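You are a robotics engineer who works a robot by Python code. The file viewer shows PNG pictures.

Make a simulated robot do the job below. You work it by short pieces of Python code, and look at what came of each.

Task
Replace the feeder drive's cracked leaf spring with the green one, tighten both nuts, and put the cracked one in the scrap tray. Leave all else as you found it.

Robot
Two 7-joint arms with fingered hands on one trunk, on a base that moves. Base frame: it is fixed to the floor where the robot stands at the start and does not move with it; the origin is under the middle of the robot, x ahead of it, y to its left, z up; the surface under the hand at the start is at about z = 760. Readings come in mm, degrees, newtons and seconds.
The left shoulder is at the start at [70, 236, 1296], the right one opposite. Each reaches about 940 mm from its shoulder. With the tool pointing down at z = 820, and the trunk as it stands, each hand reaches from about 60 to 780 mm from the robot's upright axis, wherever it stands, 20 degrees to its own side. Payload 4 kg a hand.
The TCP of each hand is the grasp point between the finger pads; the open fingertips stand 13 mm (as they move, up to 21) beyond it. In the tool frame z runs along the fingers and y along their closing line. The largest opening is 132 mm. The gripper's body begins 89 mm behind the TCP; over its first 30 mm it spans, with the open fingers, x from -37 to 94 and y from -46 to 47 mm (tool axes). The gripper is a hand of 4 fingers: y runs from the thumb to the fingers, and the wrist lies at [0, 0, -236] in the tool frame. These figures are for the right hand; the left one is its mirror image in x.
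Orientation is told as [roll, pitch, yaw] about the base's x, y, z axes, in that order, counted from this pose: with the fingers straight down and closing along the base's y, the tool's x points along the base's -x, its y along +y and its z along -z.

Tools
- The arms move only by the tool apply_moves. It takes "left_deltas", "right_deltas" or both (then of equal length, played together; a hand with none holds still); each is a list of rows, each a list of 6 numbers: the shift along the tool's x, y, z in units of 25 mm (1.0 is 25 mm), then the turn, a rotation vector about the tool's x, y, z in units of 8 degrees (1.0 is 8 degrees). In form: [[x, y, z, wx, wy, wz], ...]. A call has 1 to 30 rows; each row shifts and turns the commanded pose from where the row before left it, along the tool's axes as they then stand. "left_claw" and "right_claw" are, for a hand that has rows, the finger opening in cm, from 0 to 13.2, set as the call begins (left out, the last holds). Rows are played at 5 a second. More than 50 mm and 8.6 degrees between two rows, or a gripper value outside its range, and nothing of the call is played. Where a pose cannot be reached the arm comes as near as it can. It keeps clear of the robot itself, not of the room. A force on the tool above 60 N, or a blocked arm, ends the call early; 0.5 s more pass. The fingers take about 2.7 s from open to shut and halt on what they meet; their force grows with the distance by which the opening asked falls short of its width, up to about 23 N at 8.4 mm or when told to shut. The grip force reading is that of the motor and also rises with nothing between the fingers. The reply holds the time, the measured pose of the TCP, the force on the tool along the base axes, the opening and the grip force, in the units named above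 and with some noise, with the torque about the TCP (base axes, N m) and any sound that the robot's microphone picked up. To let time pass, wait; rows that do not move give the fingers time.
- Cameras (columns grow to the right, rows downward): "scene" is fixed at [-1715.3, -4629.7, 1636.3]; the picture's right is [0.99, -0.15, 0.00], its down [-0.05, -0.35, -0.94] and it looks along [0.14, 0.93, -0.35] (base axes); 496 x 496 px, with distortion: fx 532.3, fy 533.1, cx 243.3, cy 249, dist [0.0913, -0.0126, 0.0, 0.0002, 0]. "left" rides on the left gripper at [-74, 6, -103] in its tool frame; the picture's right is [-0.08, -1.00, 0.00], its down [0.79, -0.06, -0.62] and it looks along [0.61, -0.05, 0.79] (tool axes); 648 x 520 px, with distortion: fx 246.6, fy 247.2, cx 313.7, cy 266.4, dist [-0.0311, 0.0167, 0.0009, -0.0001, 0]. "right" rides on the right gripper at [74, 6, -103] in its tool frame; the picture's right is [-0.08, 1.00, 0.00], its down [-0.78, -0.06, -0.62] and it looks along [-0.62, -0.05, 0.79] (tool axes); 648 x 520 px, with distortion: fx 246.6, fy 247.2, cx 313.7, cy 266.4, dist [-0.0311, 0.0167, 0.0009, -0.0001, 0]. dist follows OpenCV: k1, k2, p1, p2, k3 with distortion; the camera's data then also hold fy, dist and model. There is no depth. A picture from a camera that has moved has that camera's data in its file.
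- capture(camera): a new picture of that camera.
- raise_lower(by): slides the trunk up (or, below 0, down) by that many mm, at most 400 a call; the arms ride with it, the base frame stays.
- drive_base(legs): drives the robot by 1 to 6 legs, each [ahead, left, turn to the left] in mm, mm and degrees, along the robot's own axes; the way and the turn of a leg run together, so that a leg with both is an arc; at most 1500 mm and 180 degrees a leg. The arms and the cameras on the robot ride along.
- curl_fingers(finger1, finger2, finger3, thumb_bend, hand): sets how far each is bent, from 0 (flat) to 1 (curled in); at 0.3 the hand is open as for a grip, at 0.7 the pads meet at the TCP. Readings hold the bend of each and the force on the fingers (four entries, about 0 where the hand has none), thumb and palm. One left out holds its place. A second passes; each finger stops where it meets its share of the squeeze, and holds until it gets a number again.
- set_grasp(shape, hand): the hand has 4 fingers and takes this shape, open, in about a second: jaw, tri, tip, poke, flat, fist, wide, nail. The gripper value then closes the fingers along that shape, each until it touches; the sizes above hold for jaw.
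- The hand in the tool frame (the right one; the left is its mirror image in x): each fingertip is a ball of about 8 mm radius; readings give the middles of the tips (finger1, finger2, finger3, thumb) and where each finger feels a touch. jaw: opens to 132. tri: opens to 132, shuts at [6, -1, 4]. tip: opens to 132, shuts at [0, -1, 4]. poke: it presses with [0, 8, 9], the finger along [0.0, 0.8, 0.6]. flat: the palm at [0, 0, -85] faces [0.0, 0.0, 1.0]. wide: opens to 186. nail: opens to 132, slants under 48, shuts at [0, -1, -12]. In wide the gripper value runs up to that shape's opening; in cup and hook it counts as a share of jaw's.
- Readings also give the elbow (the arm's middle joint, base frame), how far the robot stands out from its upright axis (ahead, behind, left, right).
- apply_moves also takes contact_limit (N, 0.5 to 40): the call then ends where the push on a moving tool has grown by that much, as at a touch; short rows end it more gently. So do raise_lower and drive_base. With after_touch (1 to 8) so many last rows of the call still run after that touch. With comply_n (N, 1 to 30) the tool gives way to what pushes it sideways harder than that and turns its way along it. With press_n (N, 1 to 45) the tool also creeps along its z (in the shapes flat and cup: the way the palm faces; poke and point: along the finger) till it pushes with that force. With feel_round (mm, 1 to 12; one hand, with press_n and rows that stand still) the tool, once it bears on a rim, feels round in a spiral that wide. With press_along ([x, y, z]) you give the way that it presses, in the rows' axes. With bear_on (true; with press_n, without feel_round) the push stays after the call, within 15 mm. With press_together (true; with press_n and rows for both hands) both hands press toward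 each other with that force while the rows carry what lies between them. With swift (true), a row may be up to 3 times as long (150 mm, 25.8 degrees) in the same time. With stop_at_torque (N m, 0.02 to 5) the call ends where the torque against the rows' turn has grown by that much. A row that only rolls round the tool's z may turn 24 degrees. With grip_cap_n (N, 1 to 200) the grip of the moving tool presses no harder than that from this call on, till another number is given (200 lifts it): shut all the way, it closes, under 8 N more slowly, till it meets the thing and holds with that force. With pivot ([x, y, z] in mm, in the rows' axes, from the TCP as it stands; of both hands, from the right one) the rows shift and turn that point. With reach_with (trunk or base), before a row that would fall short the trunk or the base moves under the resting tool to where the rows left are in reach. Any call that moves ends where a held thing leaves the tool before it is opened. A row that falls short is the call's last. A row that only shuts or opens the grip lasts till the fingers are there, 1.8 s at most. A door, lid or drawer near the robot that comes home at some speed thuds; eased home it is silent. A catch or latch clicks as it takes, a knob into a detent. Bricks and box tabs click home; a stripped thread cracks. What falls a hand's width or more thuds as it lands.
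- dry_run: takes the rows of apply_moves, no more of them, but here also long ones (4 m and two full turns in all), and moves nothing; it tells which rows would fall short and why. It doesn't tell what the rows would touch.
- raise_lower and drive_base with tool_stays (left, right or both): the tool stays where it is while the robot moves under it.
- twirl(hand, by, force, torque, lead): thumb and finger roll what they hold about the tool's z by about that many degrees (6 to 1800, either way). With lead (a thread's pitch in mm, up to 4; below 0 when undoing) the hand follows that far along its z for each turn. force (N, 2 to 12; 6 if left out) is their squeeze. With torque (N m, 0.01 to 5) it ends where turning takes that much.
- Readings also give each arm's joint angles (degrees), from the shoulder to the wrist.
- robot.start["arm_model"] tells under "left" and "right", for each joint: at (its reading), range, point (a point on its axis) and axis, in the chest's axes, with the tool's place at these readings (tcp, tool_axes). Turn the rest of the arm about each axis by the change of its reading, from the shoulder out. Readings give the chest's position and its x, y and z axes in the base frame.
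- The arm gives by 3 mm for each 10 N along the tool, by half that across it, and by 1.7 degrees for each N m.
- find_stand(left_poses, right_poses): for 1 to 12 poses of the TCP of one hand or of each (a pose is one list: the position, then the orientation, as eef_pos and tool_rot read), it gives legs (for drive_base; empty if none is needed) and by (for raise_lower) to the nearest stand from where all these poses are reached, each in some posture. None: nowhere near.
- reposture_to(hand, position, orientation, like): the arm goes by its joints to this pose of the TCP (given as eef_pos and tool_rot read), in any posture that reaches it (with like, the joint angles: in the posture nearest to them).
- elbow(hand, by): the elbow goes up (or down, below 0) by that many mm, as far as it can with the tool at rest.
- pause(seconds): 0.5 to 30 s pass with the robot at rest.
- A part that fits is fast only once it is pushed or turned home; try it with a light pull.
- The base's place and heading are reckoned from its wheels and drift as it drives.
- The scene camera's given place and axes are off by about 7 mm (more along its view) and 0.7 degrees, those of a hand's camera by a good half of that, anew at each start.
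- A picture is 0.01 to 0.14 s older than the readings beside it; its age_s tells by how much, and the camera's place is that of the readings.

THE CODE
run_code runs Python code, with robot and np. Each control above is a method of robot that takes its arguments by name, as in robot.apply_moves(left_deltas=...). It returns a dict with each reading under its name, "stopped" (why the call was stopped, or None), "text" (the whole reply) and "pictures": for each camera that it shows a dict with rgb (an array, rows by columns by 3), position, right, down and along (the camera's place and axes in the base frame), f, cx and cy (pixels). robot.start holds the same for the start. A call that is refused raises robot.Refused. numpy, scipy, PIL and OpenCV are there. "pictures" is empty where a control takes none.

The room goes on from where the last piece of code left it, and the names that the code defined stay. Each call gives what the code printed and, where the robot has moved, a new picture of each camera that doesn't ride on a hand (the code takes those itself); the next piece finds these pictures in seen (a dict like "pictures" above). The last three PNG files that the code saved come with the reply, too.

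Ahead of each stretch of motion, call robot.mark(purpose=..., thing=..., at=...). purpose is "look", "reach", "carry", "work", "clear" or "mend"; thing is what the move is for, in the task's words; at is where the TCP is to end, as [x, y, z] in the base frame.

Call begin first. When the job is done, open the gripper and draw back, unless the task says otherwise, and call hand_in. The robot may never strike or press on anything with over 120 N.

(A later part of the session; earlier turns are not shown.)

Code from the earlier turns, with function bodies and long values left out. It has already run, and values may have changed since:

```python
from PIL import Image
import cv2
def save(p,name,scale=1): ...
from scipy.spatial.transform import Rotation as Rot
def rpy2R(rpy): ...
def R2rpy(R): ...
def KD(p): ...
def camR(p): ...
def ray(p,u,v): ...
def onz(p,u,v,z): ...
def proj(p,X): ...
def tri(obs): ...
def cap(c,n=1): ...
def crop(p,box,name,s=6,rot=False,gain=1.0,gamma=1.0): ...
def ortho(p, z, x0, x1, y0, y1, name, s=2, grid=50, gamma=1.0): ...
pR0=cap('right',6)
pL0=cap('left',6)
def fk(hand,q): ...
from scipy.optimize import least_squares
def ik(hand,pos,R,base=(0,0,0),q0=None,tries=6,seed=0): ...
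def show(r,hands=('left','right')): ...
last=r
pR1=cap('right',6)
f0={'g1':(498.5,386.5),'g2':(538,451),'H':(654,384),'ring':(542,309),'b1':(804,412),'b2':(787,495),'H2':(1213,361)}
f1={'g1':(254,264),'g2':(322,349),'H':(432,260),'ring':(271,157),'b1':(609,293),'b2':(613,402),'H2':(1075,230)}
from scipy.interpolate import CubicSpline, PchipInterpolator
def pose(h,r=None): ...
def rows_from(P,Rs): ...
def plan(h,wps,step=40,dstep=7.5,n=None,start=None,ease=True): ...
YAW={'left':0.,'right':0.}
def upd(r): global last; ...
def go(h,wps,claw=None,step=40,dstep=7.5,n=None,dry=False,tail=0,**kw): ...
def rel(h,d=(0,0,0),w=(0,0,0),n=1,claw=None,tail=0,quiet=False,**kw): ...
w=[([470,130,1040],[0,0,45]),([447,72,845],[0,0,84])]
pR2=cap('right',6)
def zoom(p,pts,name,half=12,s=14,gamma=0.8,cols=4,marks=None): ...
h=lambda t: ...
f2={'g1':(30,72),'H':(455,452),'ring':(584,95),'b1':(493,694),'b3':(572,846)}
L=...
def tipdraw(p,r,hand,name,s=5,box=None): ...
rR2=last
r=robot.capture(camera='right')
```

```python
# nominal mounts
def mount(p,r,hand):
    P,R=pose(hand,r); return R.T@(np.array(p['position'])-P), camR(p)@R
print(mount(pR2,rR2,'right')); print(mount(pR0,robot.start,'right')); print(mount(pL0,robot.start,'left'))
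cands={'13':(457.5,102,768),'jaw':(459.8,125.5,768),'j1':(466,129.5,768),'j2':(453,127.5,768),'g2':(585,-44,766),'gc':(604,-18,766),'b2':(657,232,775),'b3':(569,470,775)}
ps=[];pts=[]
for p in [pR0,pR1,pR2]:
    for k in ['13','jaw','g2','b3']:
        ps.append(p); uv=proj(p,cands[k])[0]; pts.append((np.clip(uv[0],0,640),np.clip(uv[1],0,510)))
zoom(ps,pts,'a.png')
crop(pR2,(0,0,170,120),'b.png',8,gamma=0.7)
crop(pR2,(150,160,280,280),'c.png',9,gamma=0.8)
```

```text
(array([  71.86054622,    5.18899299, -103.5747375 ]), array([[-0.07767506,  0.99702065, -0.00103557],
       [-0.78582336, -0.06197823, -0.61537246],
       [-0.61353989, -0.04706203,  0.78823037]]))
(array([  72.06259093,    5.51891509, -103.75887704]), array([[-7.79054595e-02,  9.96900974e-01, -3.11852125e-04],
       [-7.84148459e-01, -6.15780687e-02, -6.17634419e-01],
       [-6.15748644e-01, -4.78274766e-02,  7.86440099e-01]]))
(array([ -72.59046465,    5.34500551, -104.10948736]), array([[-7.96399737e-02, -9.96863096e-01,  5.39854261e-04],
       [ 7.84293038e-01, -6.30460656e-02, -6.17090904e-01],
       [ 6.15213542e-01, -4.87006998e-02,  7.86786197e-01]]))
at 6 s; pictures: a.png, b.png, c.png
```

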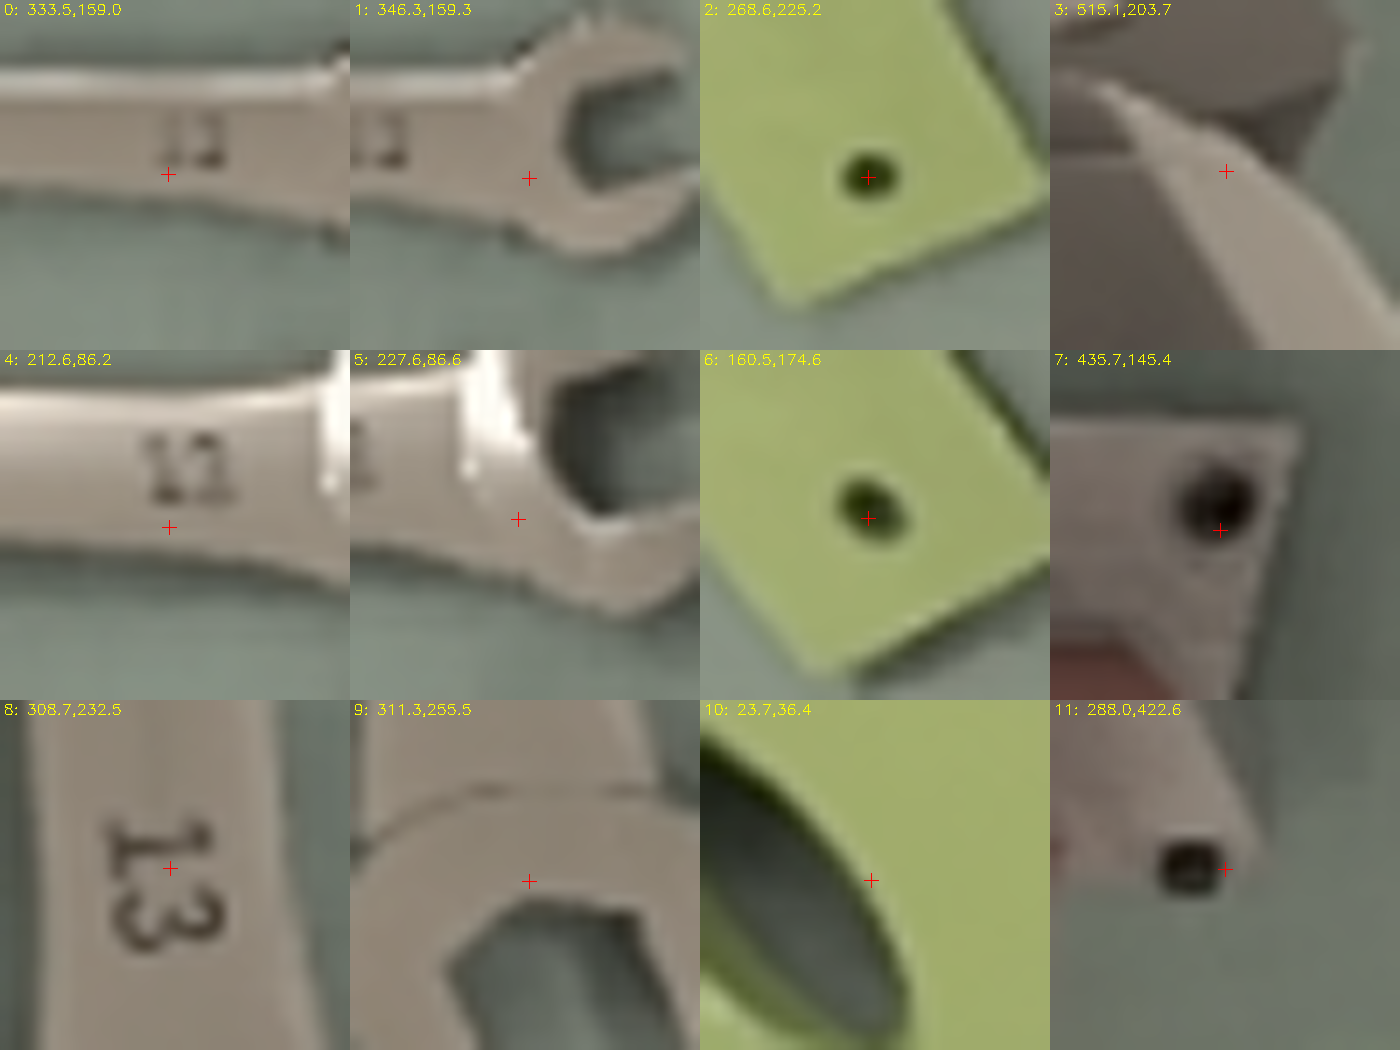

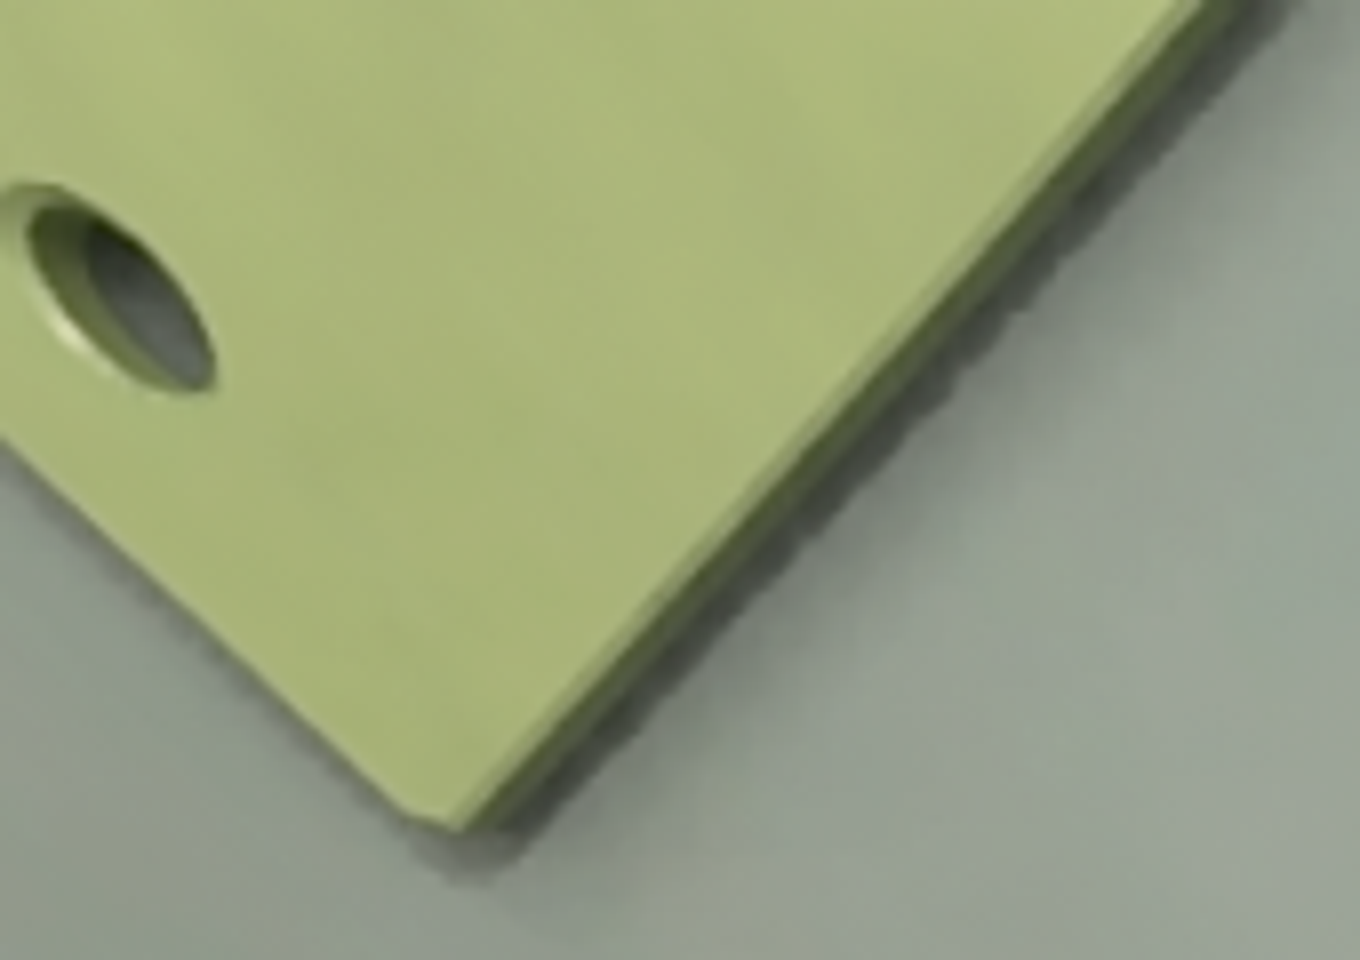

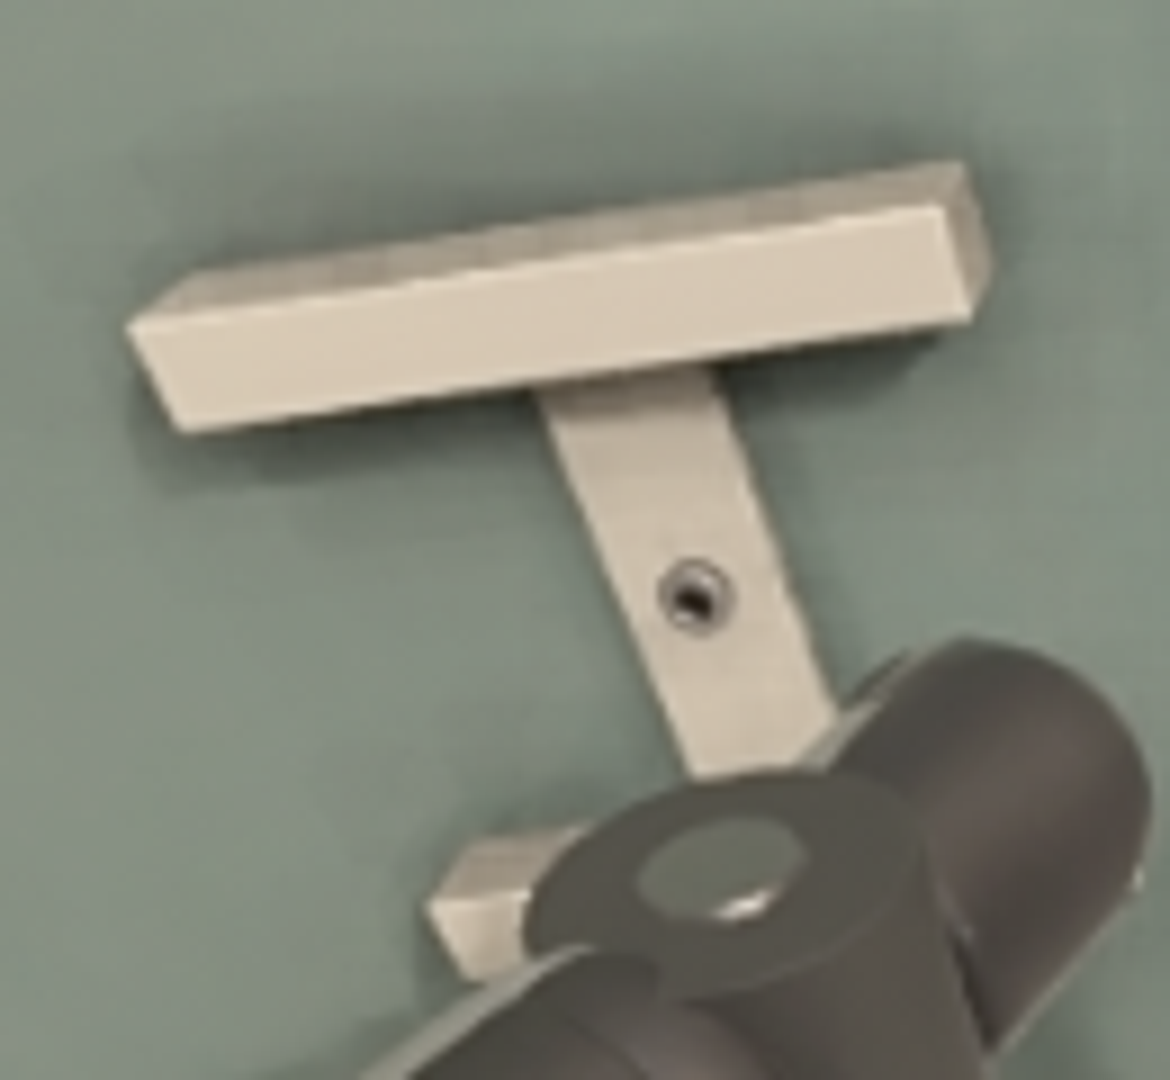

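```python
V={'R0':(pR0,'right'),'R1':(pR1,'right'),'R2':(pR2,'right')}
OBS=[('R0','g1',248.8,192.9),('R0','H',326.6,191.8),('R0','ring',270.3,154.0),('R0','b1',401.6,205.6),('R0','g2',268.7,225.2),('R0','b2',393.3,247.3),('R0','13',335.1,156.9),('R0','jaw',348.6,156.3),
('R1','g1',126.9,131.9),('R1','H',215.6,129.8),('R1','ring',135.4,77.9),('R1','b1',304.1,146.5),('R1','g2',160.8,174.2),('R1','b2',306.3,200.8),('R1','13',213.8,82.1),('R1','jaw',229.9,80.6),('R1','b3',435.6,143.7),
('R2','g2',14.6,36.3),('R2','H',226.8,226.0),('R2','ring',291.25,47.9),('R2','b1',246.0,346.7),('R2','b3',285.5,422.5),('R2','13',308.3,233.6),('R2','jaw',311.6,256.7)]
def corr(p,m):
    q=dict(p); C=camR(p)
    q['position']=np.array(p['position'])+C.T@m[:3]
    C2=Rot.from_rotvec(m[3:6],degrees=True).as_matrix().T@C
    q['right'],q['down'],q['along']=C2; return q
def shiftv(p,e):
    q=dict(p); Rr=Rot.from_rotvec(e[3:6],degrees=True).as_matrix()
    q['position']=np.array(p['position'])+e[:3]
    for k in ['right','down','along']: q[k]=Rr@np.array(p[k])
    return q
MC={'right':np.zeros(6),'left':np.zeros(6)}
def BA(V,OBS,extra=None,loose=('R0',),sig=0.3,verbose=True):
    names=sorted({o[1] for o in OBS}); vs=list(V)
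    X0=[]
    for n in names:
        ob=[(V[o[0]][0],o[2],o[3]) for o in OBS if o[1]==n]
        X0.append(tri(ob)[0] if len(ob)>1 else onz(*ob[0],765))
    x0=np.r_[MC['right'],MC['left'],np.zeros(6*len(vs)),np.ravel(X0)]
    def unpack(x):
        m={'right':x[:6],'left':x[6:12]}; E=x[12:12+6*len(vs)].reshape(-1,6); X=dict(zip(names,x[12+6*len(vs):].reshape(-1,3)))
        cams={v:corr(shiftv(V[v][0],E[i]),m[V[v][1]]) for i,v in enumerate(vs)}
        return m,E,X,cams
    def f(x):
        m,E,X,cams=unpack(x); res=[]
        for o in OBS: res+=list((proj(cams[o[0]],X[o[1]])[0]-o[2:4])/(o[4] if len(o)>4 else sig))
        for hh in m: res+=list(m[hh]/[2.5,2.5,2.5,.3,.3,.3])
        for i,v in enumerate(vs): res+=list(E[i]/([3,3,.5,.08,.08,.3] if v in loose else [.5,.5,.5,.08,.08,.08]))
        if extra: res+=list(extra(m,X,cams))
        return np.array(res)
    s=least_squares(f,x0,loss='soft_l1',f_scale=2)
    m,E,X,cams=unpack(s.x); cov=np.linalg.pinv(s.jac.T@s.jac); sd=np.sqrt(np.diag(cov))
    if verbose:
        print('cost',s.cost,'n',len(s.fun)-len(s.x))
        print('right',m['right'].round(2),sd[:6].round(2)); print('left',m['left'].round(2),sd[6:12].round(2))
        for i,v in enumerate(vs): print(v,E[i].round(2))
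        for i,n in enumerate(names): print(n,X[n].round(1),sd[12+6*len(vs)+3*i:][:3].round(1))
        print('big',[(o[:2],(proj(cams[o[0]],X[o[1]])[0]-o[2:4]).round(1)) for o in OBS if np.abs(proj(cams[o[0]],X[o[1]])[0]-o[2:4]).max()>0.7])
    return m,X,cams
m,X,cams=BA(V,OBS)
c2=cams['R2']
# rail corner top / bottom
def vert(p,uvt,uvb,zb):
    B=onz(p,*uvb,zb); zs=np.linspace(zb,zb+40,401); e=[np.linalg.norm(proj(p,[B[0],B[1],z])[0]-uvt) for z in zs]; return B,zs[np.argmin(e)],min(e)
print(vert(c2,(150+130/9-.5,160+325/9-.5),(150+197/9-.5,160+270/9-.5),760))
print(vert(c2,(150+943/9-.5,160+207/9-.5),(150+962/9-.5,160+160/9-.5),760))
```

```text
cost 8.545987559912035 n 21
right [ 0.93  2.37  1.77 -0.11  0.26 -0.01] [1.53 2.16 2.38 0.21 0.23 0.26]
left [-0. -0. -0. -0. -0.  0.] [2.5 2.5 2.5 0.3 0.3 0.3]
R0 [-1.28 -0.6   0.1  -0.    0.    0.12]
R1 [ 0.11 -0.03 -0.09  0.01 -0.02 -0.05]
R2 [-0.07  0.05 -0.01 -0.01  0.    0.05]
13 [457.  107.6 766.4] [1.1 1.1 3.1]
H [523.2  88.9 764.3] [1.1 1.  3.1]
b1 [559.2 240.8 775.5] [1.3 1.1 3.1]
b2 [659.5 235.7 777.3] [1.7 1.2 3.9]
b3 [570.2 471.7 776.1] [2.2 1.8 3.6]
g1 [514.4 -68.4 763. ] [1.5 1.6 3.8]
g2 [589.3 -40.6 764.7] [1.5 1.2 3.3]
jaw [458.3 132.6 765.3] [1.1 1.1 3.1]
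ring [443.  -11.3 767.8] [1.3 1.3 3.6]
big [(('R1', 'jaw'), array([-0.1,  0.9]))]
(array([555.61145231,  52.19696716, 760.        ]), np.float64(772.3), np.float64(0.04553989433989672))
(array([486.88433226,  55.73275508, 760.        ]), np.float64(770.8), np.float64(0.6831554391193511))
at 6 s; pictures: none, as the robot has not moved
```

```python
MC['right']=m['right'].copy()
def cam(hand,n=6):
    p=cap(hand,n); return p
def C(p,hand='right'): return corr(p,MC[hand])
def onplane(p,u,v,P0,nrm):
    d=ray(p,u,v); o=np.array(p['position']); return o+d*np.dot(P0-o,nrm)/np.dot(d,nrm)
P,R=pose('right')
print('thumb joint',R.T@(onplane(C(pR2),230,256.5,P+R@[11,0,0],R[:,0])-P),'f1 joint',R.T@(onplane(C(pR2),411,191,P+R@[33,0,0],R[:,0])-P))
ax=np.array([np.cos(np.radians(83.3)),np.sin(np.radians(83.3)),0])
G=np.array([443,-11.3,0])+84*ax+np.array([-2.5,0,0]); G[2]=792
robot.mark(purpose='reach',thing='wrench',at=[G[0],G[1],773])
r=go('right',[(G,[0,0,83.3])],claw=2.4,step=20)
pR3=cam('right'); rR3=last; save(pR3,'a.png',2)
ortho(C(pR3),766.5,410,510,-40,160,'b.png',7,grid=10)
```

```text
thumb joint [ 11.         -33.45879901 -19.35728814] f1 joint [ 33.          38.97566329 -17.10115605]
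t 7.2 stopped: None
  right [448.5, 72.7, 792.5] [0.2, -0.1, 83.4] F [-0.1, 0.0, 0.3] M [0.0, -0.01, -0.02] gap 24.4 grip 0.1
  extra {"right joints allow a turn about the tool's z of": [170.0, -190.0]}
at 7 s; pictures: scene, a.png, b.png
```

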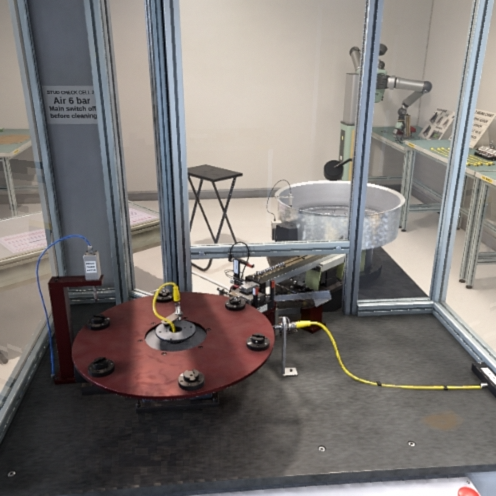

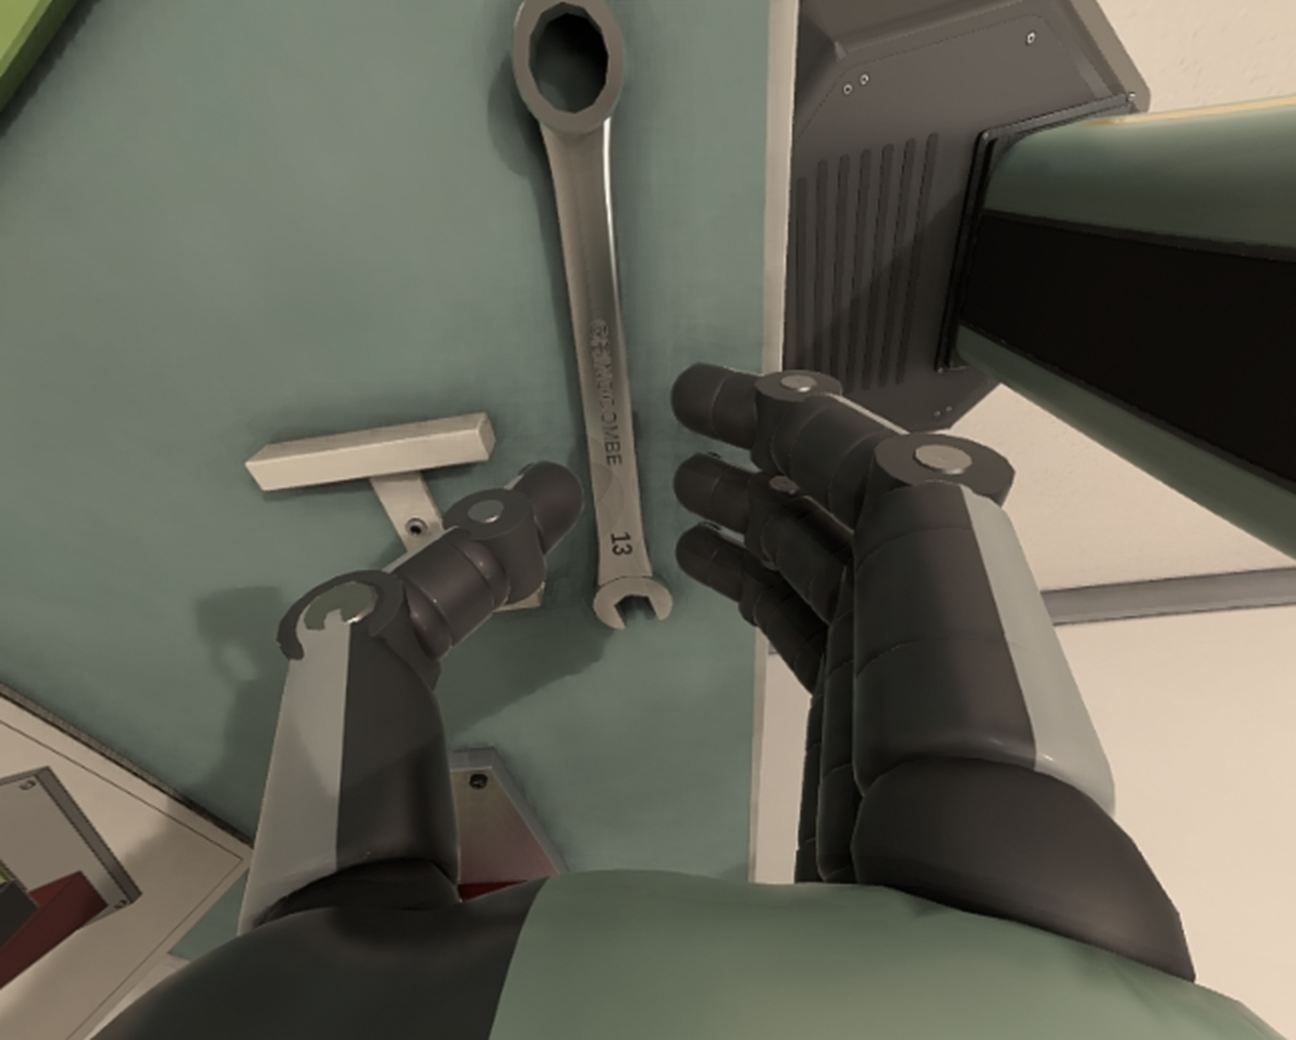

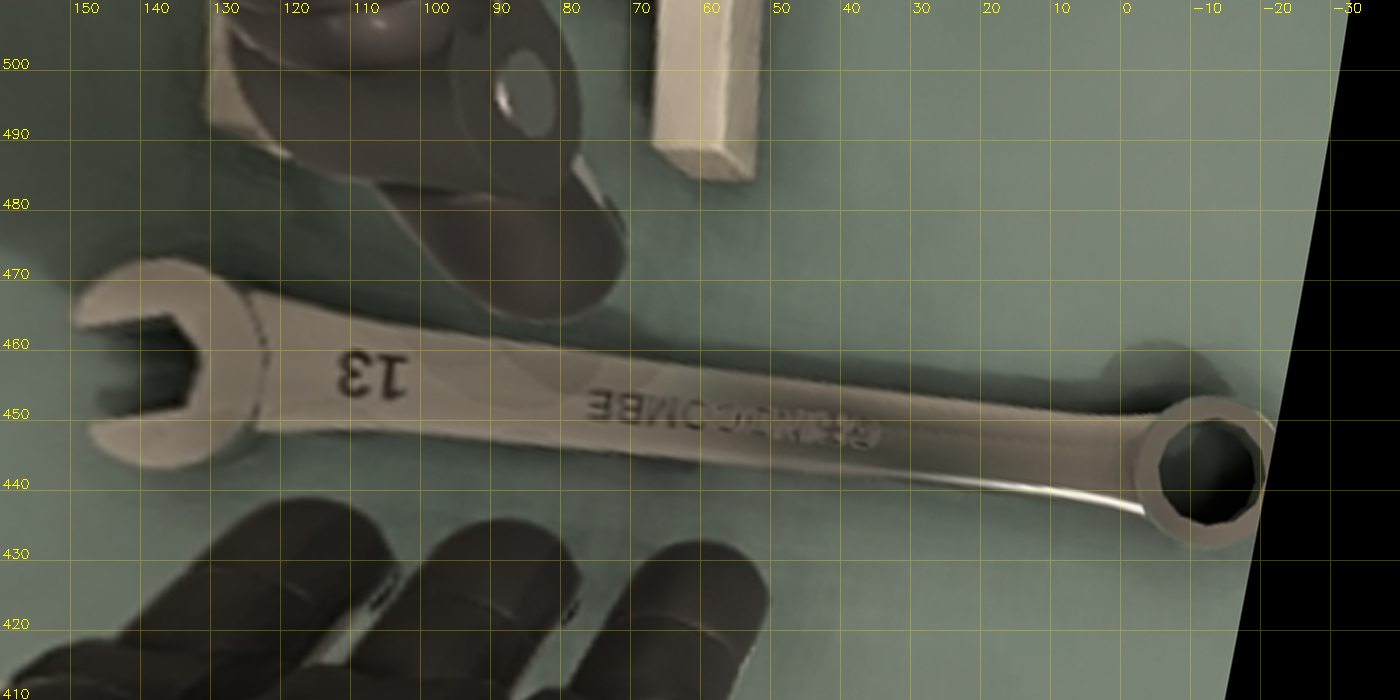

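```python
r=rel('right',(1.3,-2,-14),n=2)
r=rel('right',(0,0,-10),n=5,contact_limit=4)
print(r['text'])
```

```text
t 8.0 stopped: None
  right [449.1, 69.8, 778.8] [0.1, -0.2, 83.4] F [0.6, 0.2, -0.7] M [-0.02, 0.02, 0.02] gap 25.1 grip 0.1
  extra {"right joints allow a turn about the tool's z of": [170.0, -180.0]}
t 9.5 stopped: stopped in row 5 (right hand): the force on the tool changed by as much as was asked; the commanded pose now lies on the row's line, as far along as the tool got
  right [448.9, 70.9, 776.2] [0.2, -0.2, 83.3] F [0.8, -0.2, 1.7] M [0.0, -0.03, -0.01] gap 24.1 grip 0.0
  extra {'right_touch': [[25.1, 19.4, 15.2], None, None, [1.4, -23.8, 14.5]], "right joints allow a turn about the tool's z of": [170.0, -180.0], 'stopped in row 5 (right hand)': "the force on the tool changed by as much as was asked; the commanded pose now lies on the row's line, as far along as the tool got"}
time_s: 9.5
left_eef_pos: [443.6, 614.0, 1094.1]
left_tool_rot: [0.0, 0.0, 0.2]
left_contact_force: [-0.3, 0.0, -0.5]
left_moment: [0.04, -0.01, -0.01]
left_finger_gap: 131.7
left_grip_force: 0.1
left_shape: jaw
left_bend: [0.3, 0.3, 0.3, 0.3]
left_finger forces: [0.0, 0.0, 0.0, 0.1, 0.0, 0.0]
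left_fingertips: [[-23.6, 74.0, 5.1], [0.5, 73.9, 4.8], [23.8, 73.9, 5.0], [0.3, -75.6, 3.7]]
left_joint angles: [11.9, 131.4, -15.2, 136.7, -58.5, 26.8, -135.7]
left_elbow: [177.7, 688.6, 1517.4]
right_eef_pos: [448.9, 70.9, 776.2]
right_tool_rot: [0.2, -0.2, 83.3]
right_contact_force: [0.8, -0.2, 1.7]
right_moment: [0.0, -0.03, -0.01]
right_finger_gap: 24.1
right_grip_force: 0.0
right_shape: jaw
right_bend: [0.63, 0.63, 0.63, 0.63]
right_finger forces: [1.0, 0.1, 0.0, 0.0, 1.6, 0.1]
right_fingertips: [[22.8, 20.3, 5.0], [-0.2, 20.2, 4.9], [-23.3, 20.0, 4.8], [0.2, -21.9, 4.2]]
right_touch: [[25.1, 19.4, 15.2], -, -, [1.4, -23.8, 14.5]]
right_joint angles: [82.0, 24.7, -125.6, 120.0, -58.0, -25.0, 7.2]
right_elbow: [517.5, -172.2, 1228.6]
right joints allow a turn about the tool's z of: [170.0, -180.0]
trunk travel left (down, up): [-773.0, 167.0]
robot x, y, heading: [126.1, 189.0, 0.2]
stands out: [467.0, 288.0, 587.0, 433.0]
chest position: [130.3, 187.7, 1293.0]
chest axes: [[1.0, 0.0031, -0.0022], [-0.0031, 1.0, -0.0011], [0.0022, 0.0011, 1.0]]
stopped in row 5 (right hand): the force on the tool changed by as much as was asked; the commanded pose now lies on the row's line, as far along as the tool got
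at 9 s; pictures: scene
```

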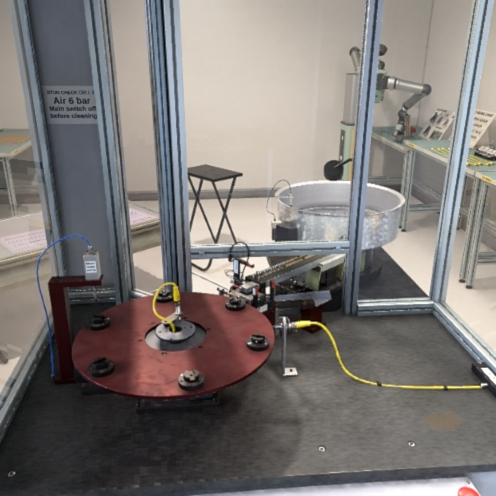

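```python
def brief(r,h):
    for k in ['bend','finger forces','fingertips','touch','joint angles']:
        if h+'_'+k in r: print('   ',k,r[h+'_'+k])
def show(r,hands=('left','right')):
    print('t',r.get('time_s'),'stopped:',r.get('stopped'))
    for h in hands:
        if h+'_eef_pos' in r:
            print(' ',h,r[h+'_eef_pos'],r[h+'_tool_rot'],'F',r[h+'_contact_force'],'M',r.get(h+'_moment'),'gap',r[h+'_finger_gap'],'grip',r[h+'_grip_force'])
    known=set(robot.start.keys())
    for l in r['text'].split('\n'):
        k=l.split(':')[0]
        if k not in known and 'joints allow' not in k and not k.endswith('_touch') and l!=r.get('stopped'): print('  >',l)
pR4=cam('right'); rR4=last
robot.mark(purpose='reach',thing='wrench',at=[449,71,776])
r=upd(robot.apply_moves(right_deltas=[[0]*6]*5,right_claw=0,press_n=3)); show(r,['right']); brief(r,'right')
pR5=cam('right'); rR5=last; save(pR5,'a.png',2)
crop(pR5,(240,170,400,330),'b.png',7,gamma=0.7)
```

```text
t 11.0 stopped: None
  right [449.9, 70.8, 776.4] [0.1, -0.3, 83.3] F [0.6, 0.1, 6.3] M [0.01, -0.08, -0.06] gap 1.0 grip 5.4
  > left_mean force: [0.03, 0.09, -0.07]
  > right_mean force: [0.81, -0.12, 4.06]
    bend [0.7, 0.7, 0.71, 0.69]
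    finger forces [1.6, 1.2, 0.7, 0.0, 6.8, 0.1]
    fingertips [[22.6, 6.9, 4.9], [-0.1, 7.1, 5.5], [-22.3, 7.1, 4.6], [-0.6, -8.7, 2.0]]
    touch [[23.0, 4.2, 10.7], [-0.6, 1.8, 8.1], [-23.0, 2.8, 12.3], [-1.0, -7.9, 11.6]]
    joint angles [82.2, 24.8, -125.5, 120.3, -58.1, -24.9, 7.4]
at 11 s; pictures: scene, a.png, b.png
```

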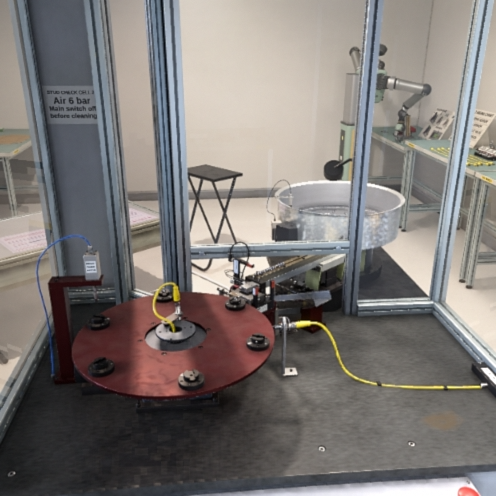

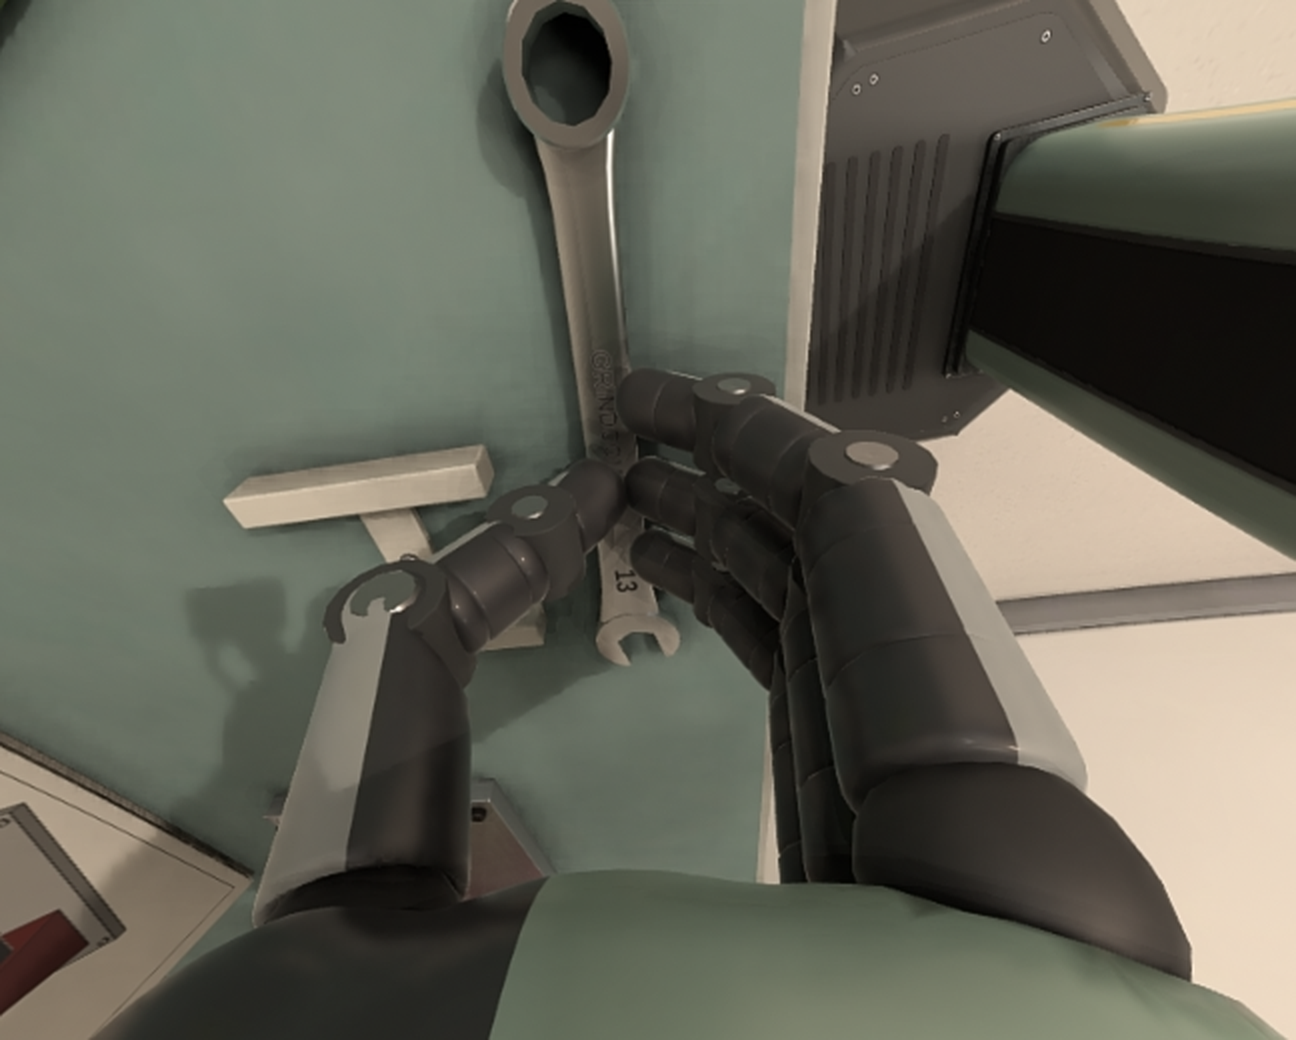

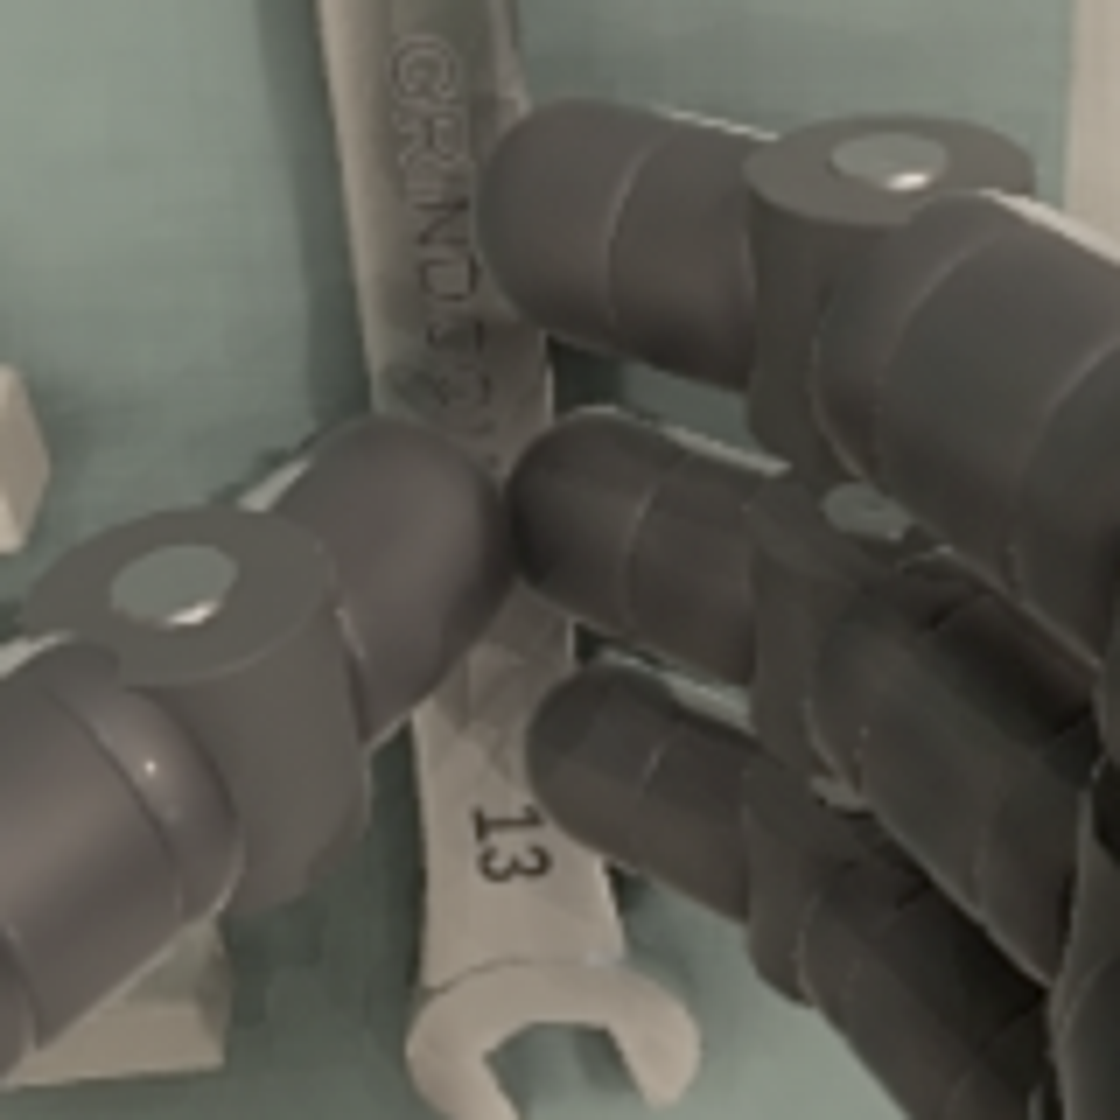

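```python
robot.mark(purpose='mend',thing='wrench',at=[453,80,795])
r=go('right',[([451,72,785],[0,0,83.3]),([453,80,797],[0,0,83.3])],step=12,claw=2.4)
r=upd(robot.set_grasp(shape='nail',hand='right')); show(r,['right']); brief(r,'right')
r=upd(robot.apply_moves(right_deltas=[[0]*6],right_claw=2.4)); show(r,['right']); brief(r,'right')
pR6=cam('right'); rR6=last; save(pR6,'a.png',2)
crop(pR6,(220,170,420,350),'b.png',6,gamma=0.7)
ortho(C(pR6),766.5,410,510,-40,160,'c.png',7,grid=10)
```

```text
t 12.1 stopped: None
  right [452.9, 79.0, 794.2] [-0.2, 0.4, 83.3] F [0.5, 0.2, -0.4] M [-0.03, -0.01, -0.02] gap 23.7 grip 0.2
t 13.0 stopped: None
  right [453.7, 78.3, 793.3] [-0.2, 0.4, 83.3] F [-0.2, 0.2, -0.9] M [-0.01, -0.01, -0.04] gap 131.5 grip 0.1
    bend [0.05, 0.31, 0.04, 0.31]
    finger forces [0.0, 0.1, 0.1, 0.1, 0.1, 0.0]
    fingertips [[23.3, 99.0, -9.1], [0.6, 71.7, 6.2], [-22.7, 100.1, -10.6], [0.3, -72.8, 5.0]]
    joint angles [84.0, 23.1, -123.7, 121.7, -61.3, -23.2, 11.3]
t 15.8 stopped: None
  right [453.7, 78.2, 793.3] [-0.2, 0.4, 83.3] F [0.9, -1.2, 0.1] M [0.02, -0.04, -0.03] gap 25.1 grip 0.0
  > left_mean force: [-0.14, -0.11, 0.03]
  > right_mean force: [-0.03, 0.18, 0.02]
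    bend [0.01, 0.69, 0.01, 0.51]
    finger forces [0.0, 0.0, 0.1, 0.0, 0.0, 0.0]
    fingertips [[23.9, 102.5, -13.4], [0.1, 19.6, -10.4], [-22.7, 102.8, -12.1], [-0.3, -22.8, -12.2]]
    joint angles [84.0, 23.1, -123.7, 121.7, -61.3, -23.2, 11.3]
at 16 s; pictures: scene, a.png, b.png, c.png
```

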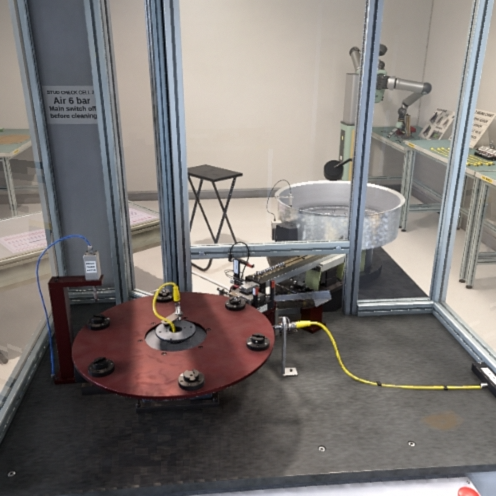

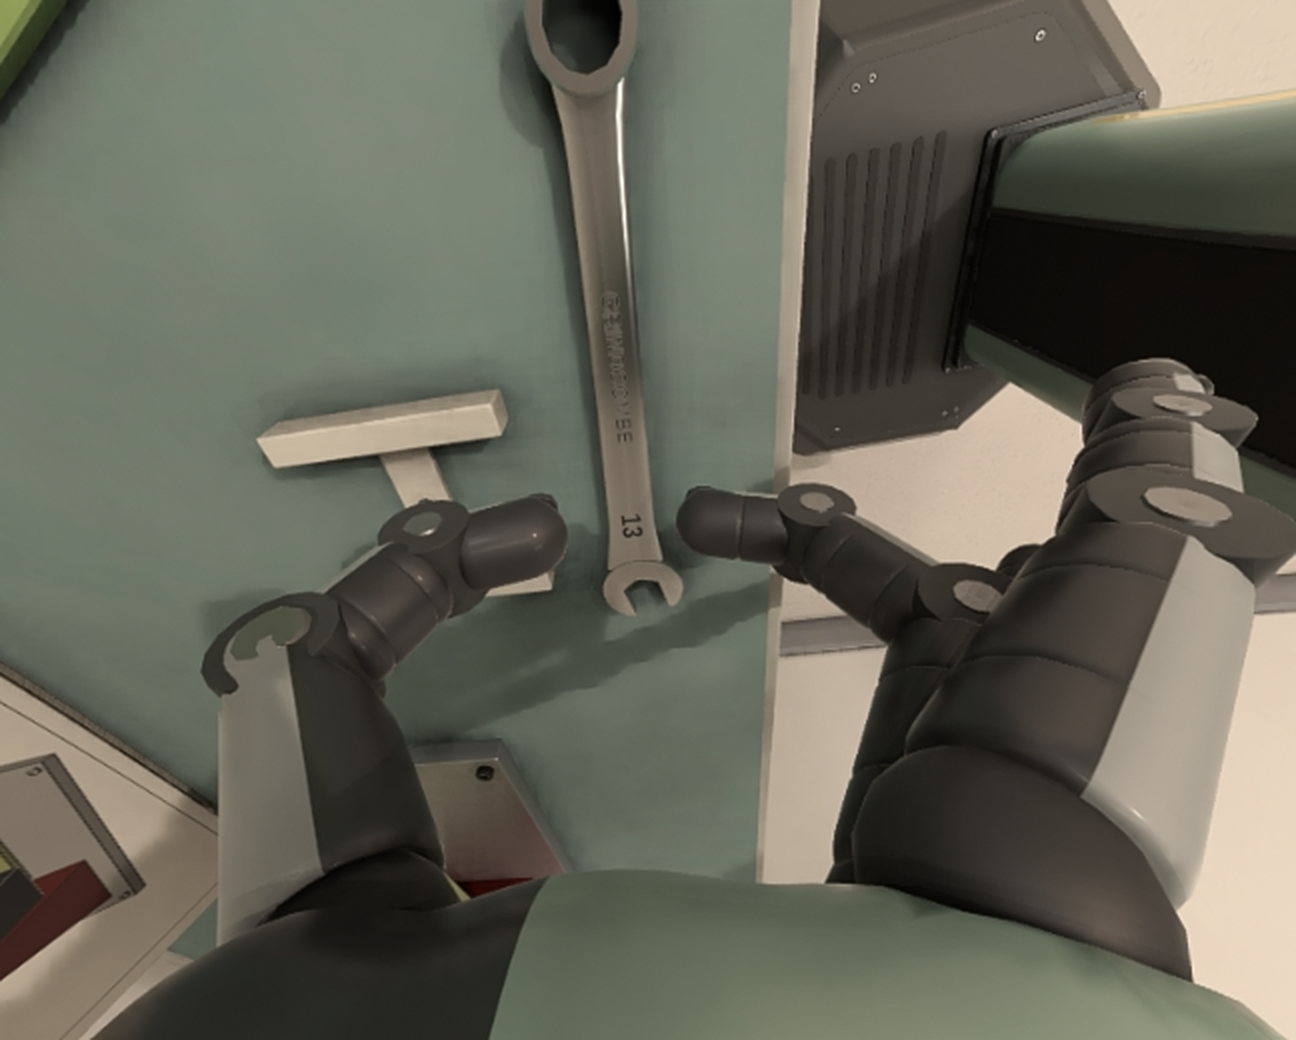

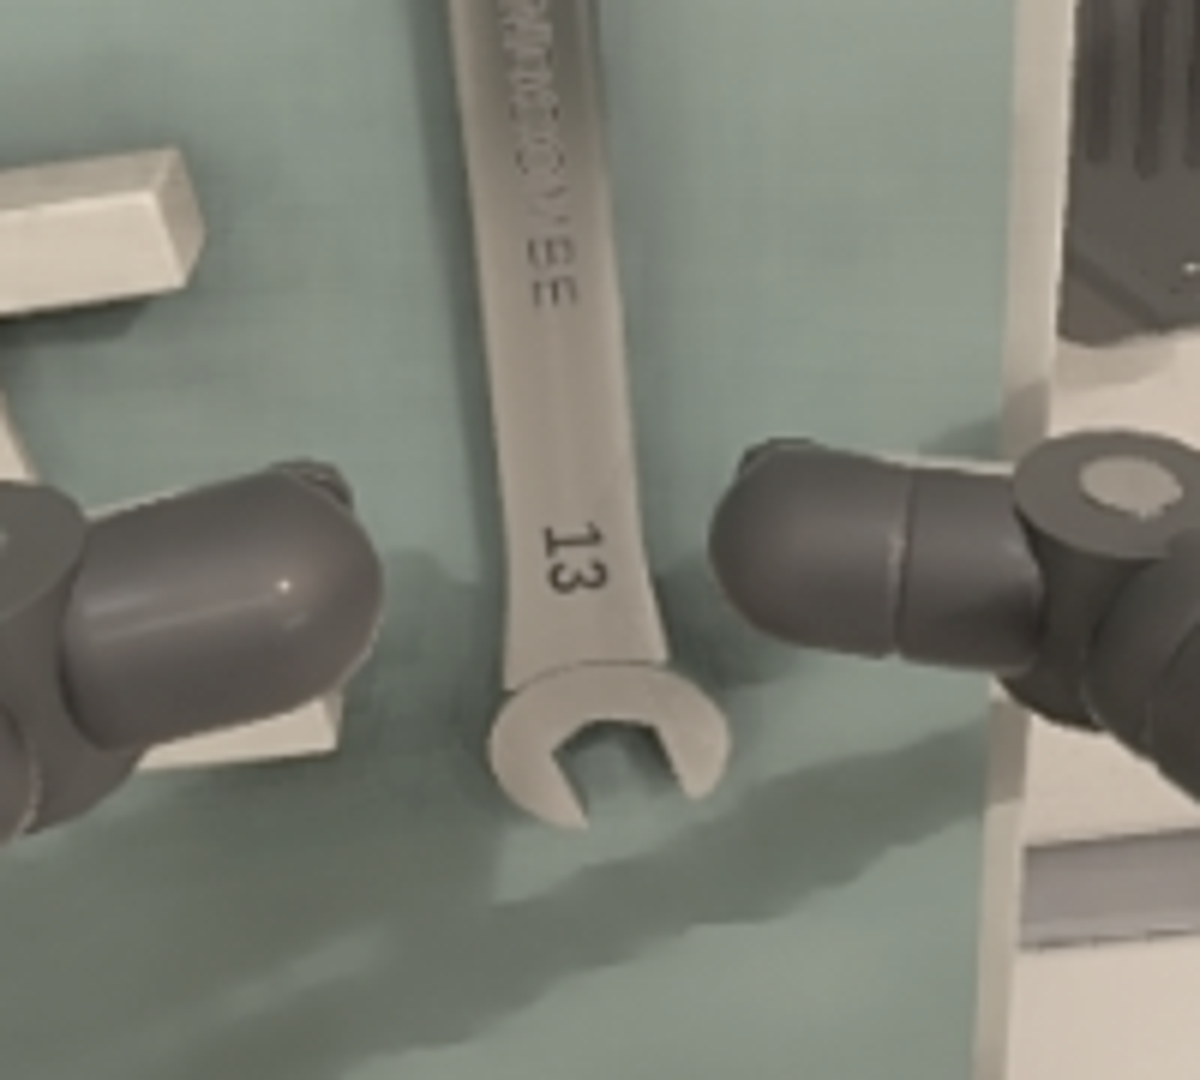

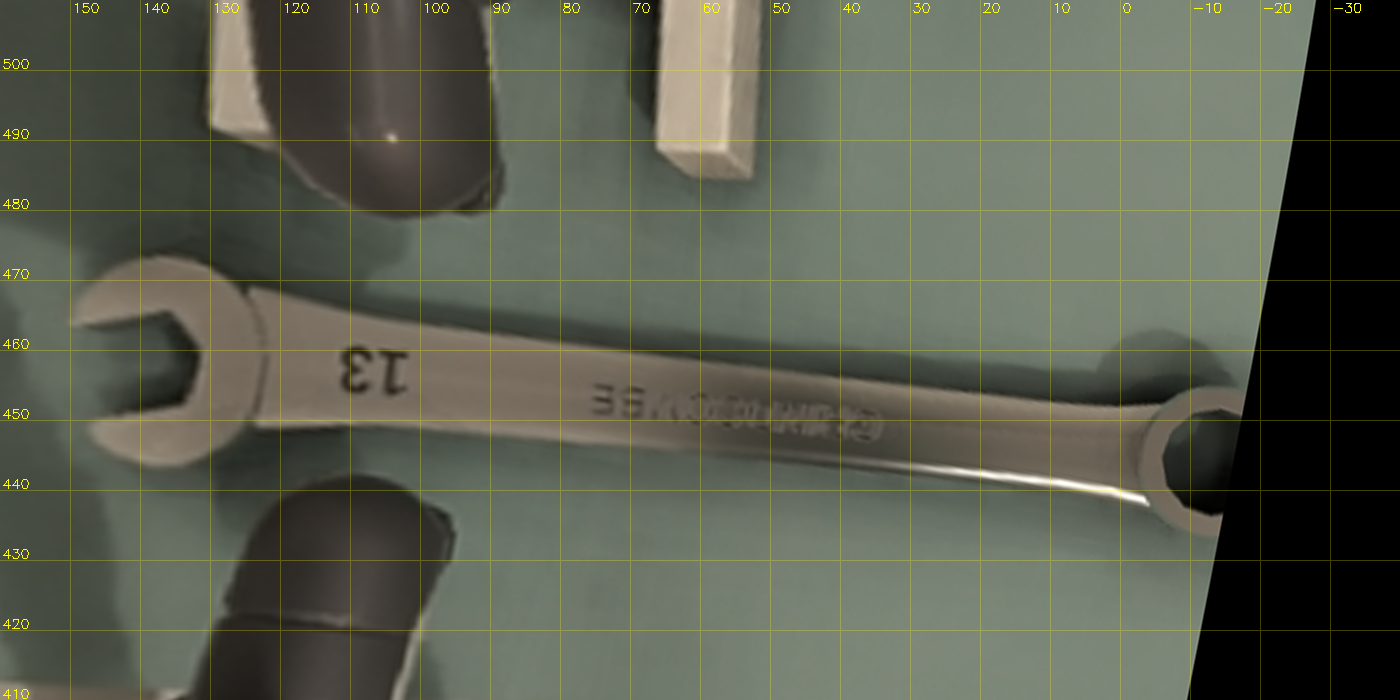

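```python
for i in range(5):
    p=robot.capture(camera='right')['pictures']['right']; print(p['position'],p['along'],p['right'])
for p,r in [(pR0,robot.start),(pR2,rR2),(pR3,rR3),(pR4,rR4),(pR5,rR5),(pR6,rR6)]:
    a,b=mount(p,r,'right'); print(a.round(2),b[2].round(4),b[0].round(4))
```

```text
[439.6   5.1 899.3] [ 0.1204  0.6003 -0.7907] [-0.9813  0.1925 -0.0032]
[439.6   5.1 899.3] [ 0.1204  0.6003 -0.7907] [-0.9813  0.1925 -0.0032]
[439.6   5.1 899.3] [ 0.1204  0.6003 -0.7907] [-0.9813  0.1925 -0.0032]
[439.6   5.1 899.3] [ 0.1204  0.6003 -0.7907] [-0.9813  0.1925 -0.0032]
[439.6   5.1 899.3] [ 0.1204  0.6003 -0.7907] [-0.9813  0.1925 -0.0032]
[  72.06    5.52 -103.76] [-0.6157 -0.0478  0.7864] [-7.790e-02  9.969e-01 -3.000e-04]
[  71.86    5.19 -103.57] [-0.6135 -0.0471  0.7882] [-0.0777  0.997  -0.001 ]
[  74.64    4.89 -103.71] [-0.6158 -0.0467  0.7865] [-0.0783  0.9969 -0.0021]
[  74.01    3.4  -100.75] [-0.6126 -0.0474  0.789 ] [-7.70e-02  9.97e-01 -1.00e-04]
[  74.05    4.31 -103.38] [-0.614  -0.0467  0.788 ] [-7.670e-02  9.971e-01 -7.000e-04]
[  74.98    5.11 -105.5 ] [-0.6158 -0.0468  0.7866] [-7.670e-02  9.971e-01 -8.000e-04]
at 16 s; pictures: none, as the robot has not moved
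```

```python
pts3={'H':X['H'],'13':X['13'],'b1':X['b1'],'jaw':X['jaw'],'rc1':[555.6,52.2,772.3],'rc2':[486.9,55.7,771.5]}
for nm,p in [('R2',pR2),('R3',pR3),('R4',pR4),('R5',pR5),('R6',pR6)]:
    print(nm,np.array(p['position']).round(1))
ims=[]
for p in [pR2,pR3,pR4,pR5,pR6]:
    a=ortho(C(p),772,478,565,40,75,None,8,grid=5); ims.append(a)
Image.fromarray(np.hstack(ims)).save('a.png')
ims=[]
for p in [pR2,pR3,pR4,pR5,pR6]:
    a=ortho(C(p),766.4,435,480,95,155,None,8,grid=5); ims.append(a)
ims.append(ims[0]*0)
Image.fromarray(np.vstack([np.hstack(ims[:3]),np.hstack(ims[3:])])).save('b.png')
```

```text
R2 [434.2   0.  948.6]
R3 [435.4  -1.1 896.1]
R4 [437.2  -2.6 876.7]
R5 [437.1  -2.8 879.4]
R6 [439.6   5.1 899.3]
at 16 s; pictures: a.png, b.png
```

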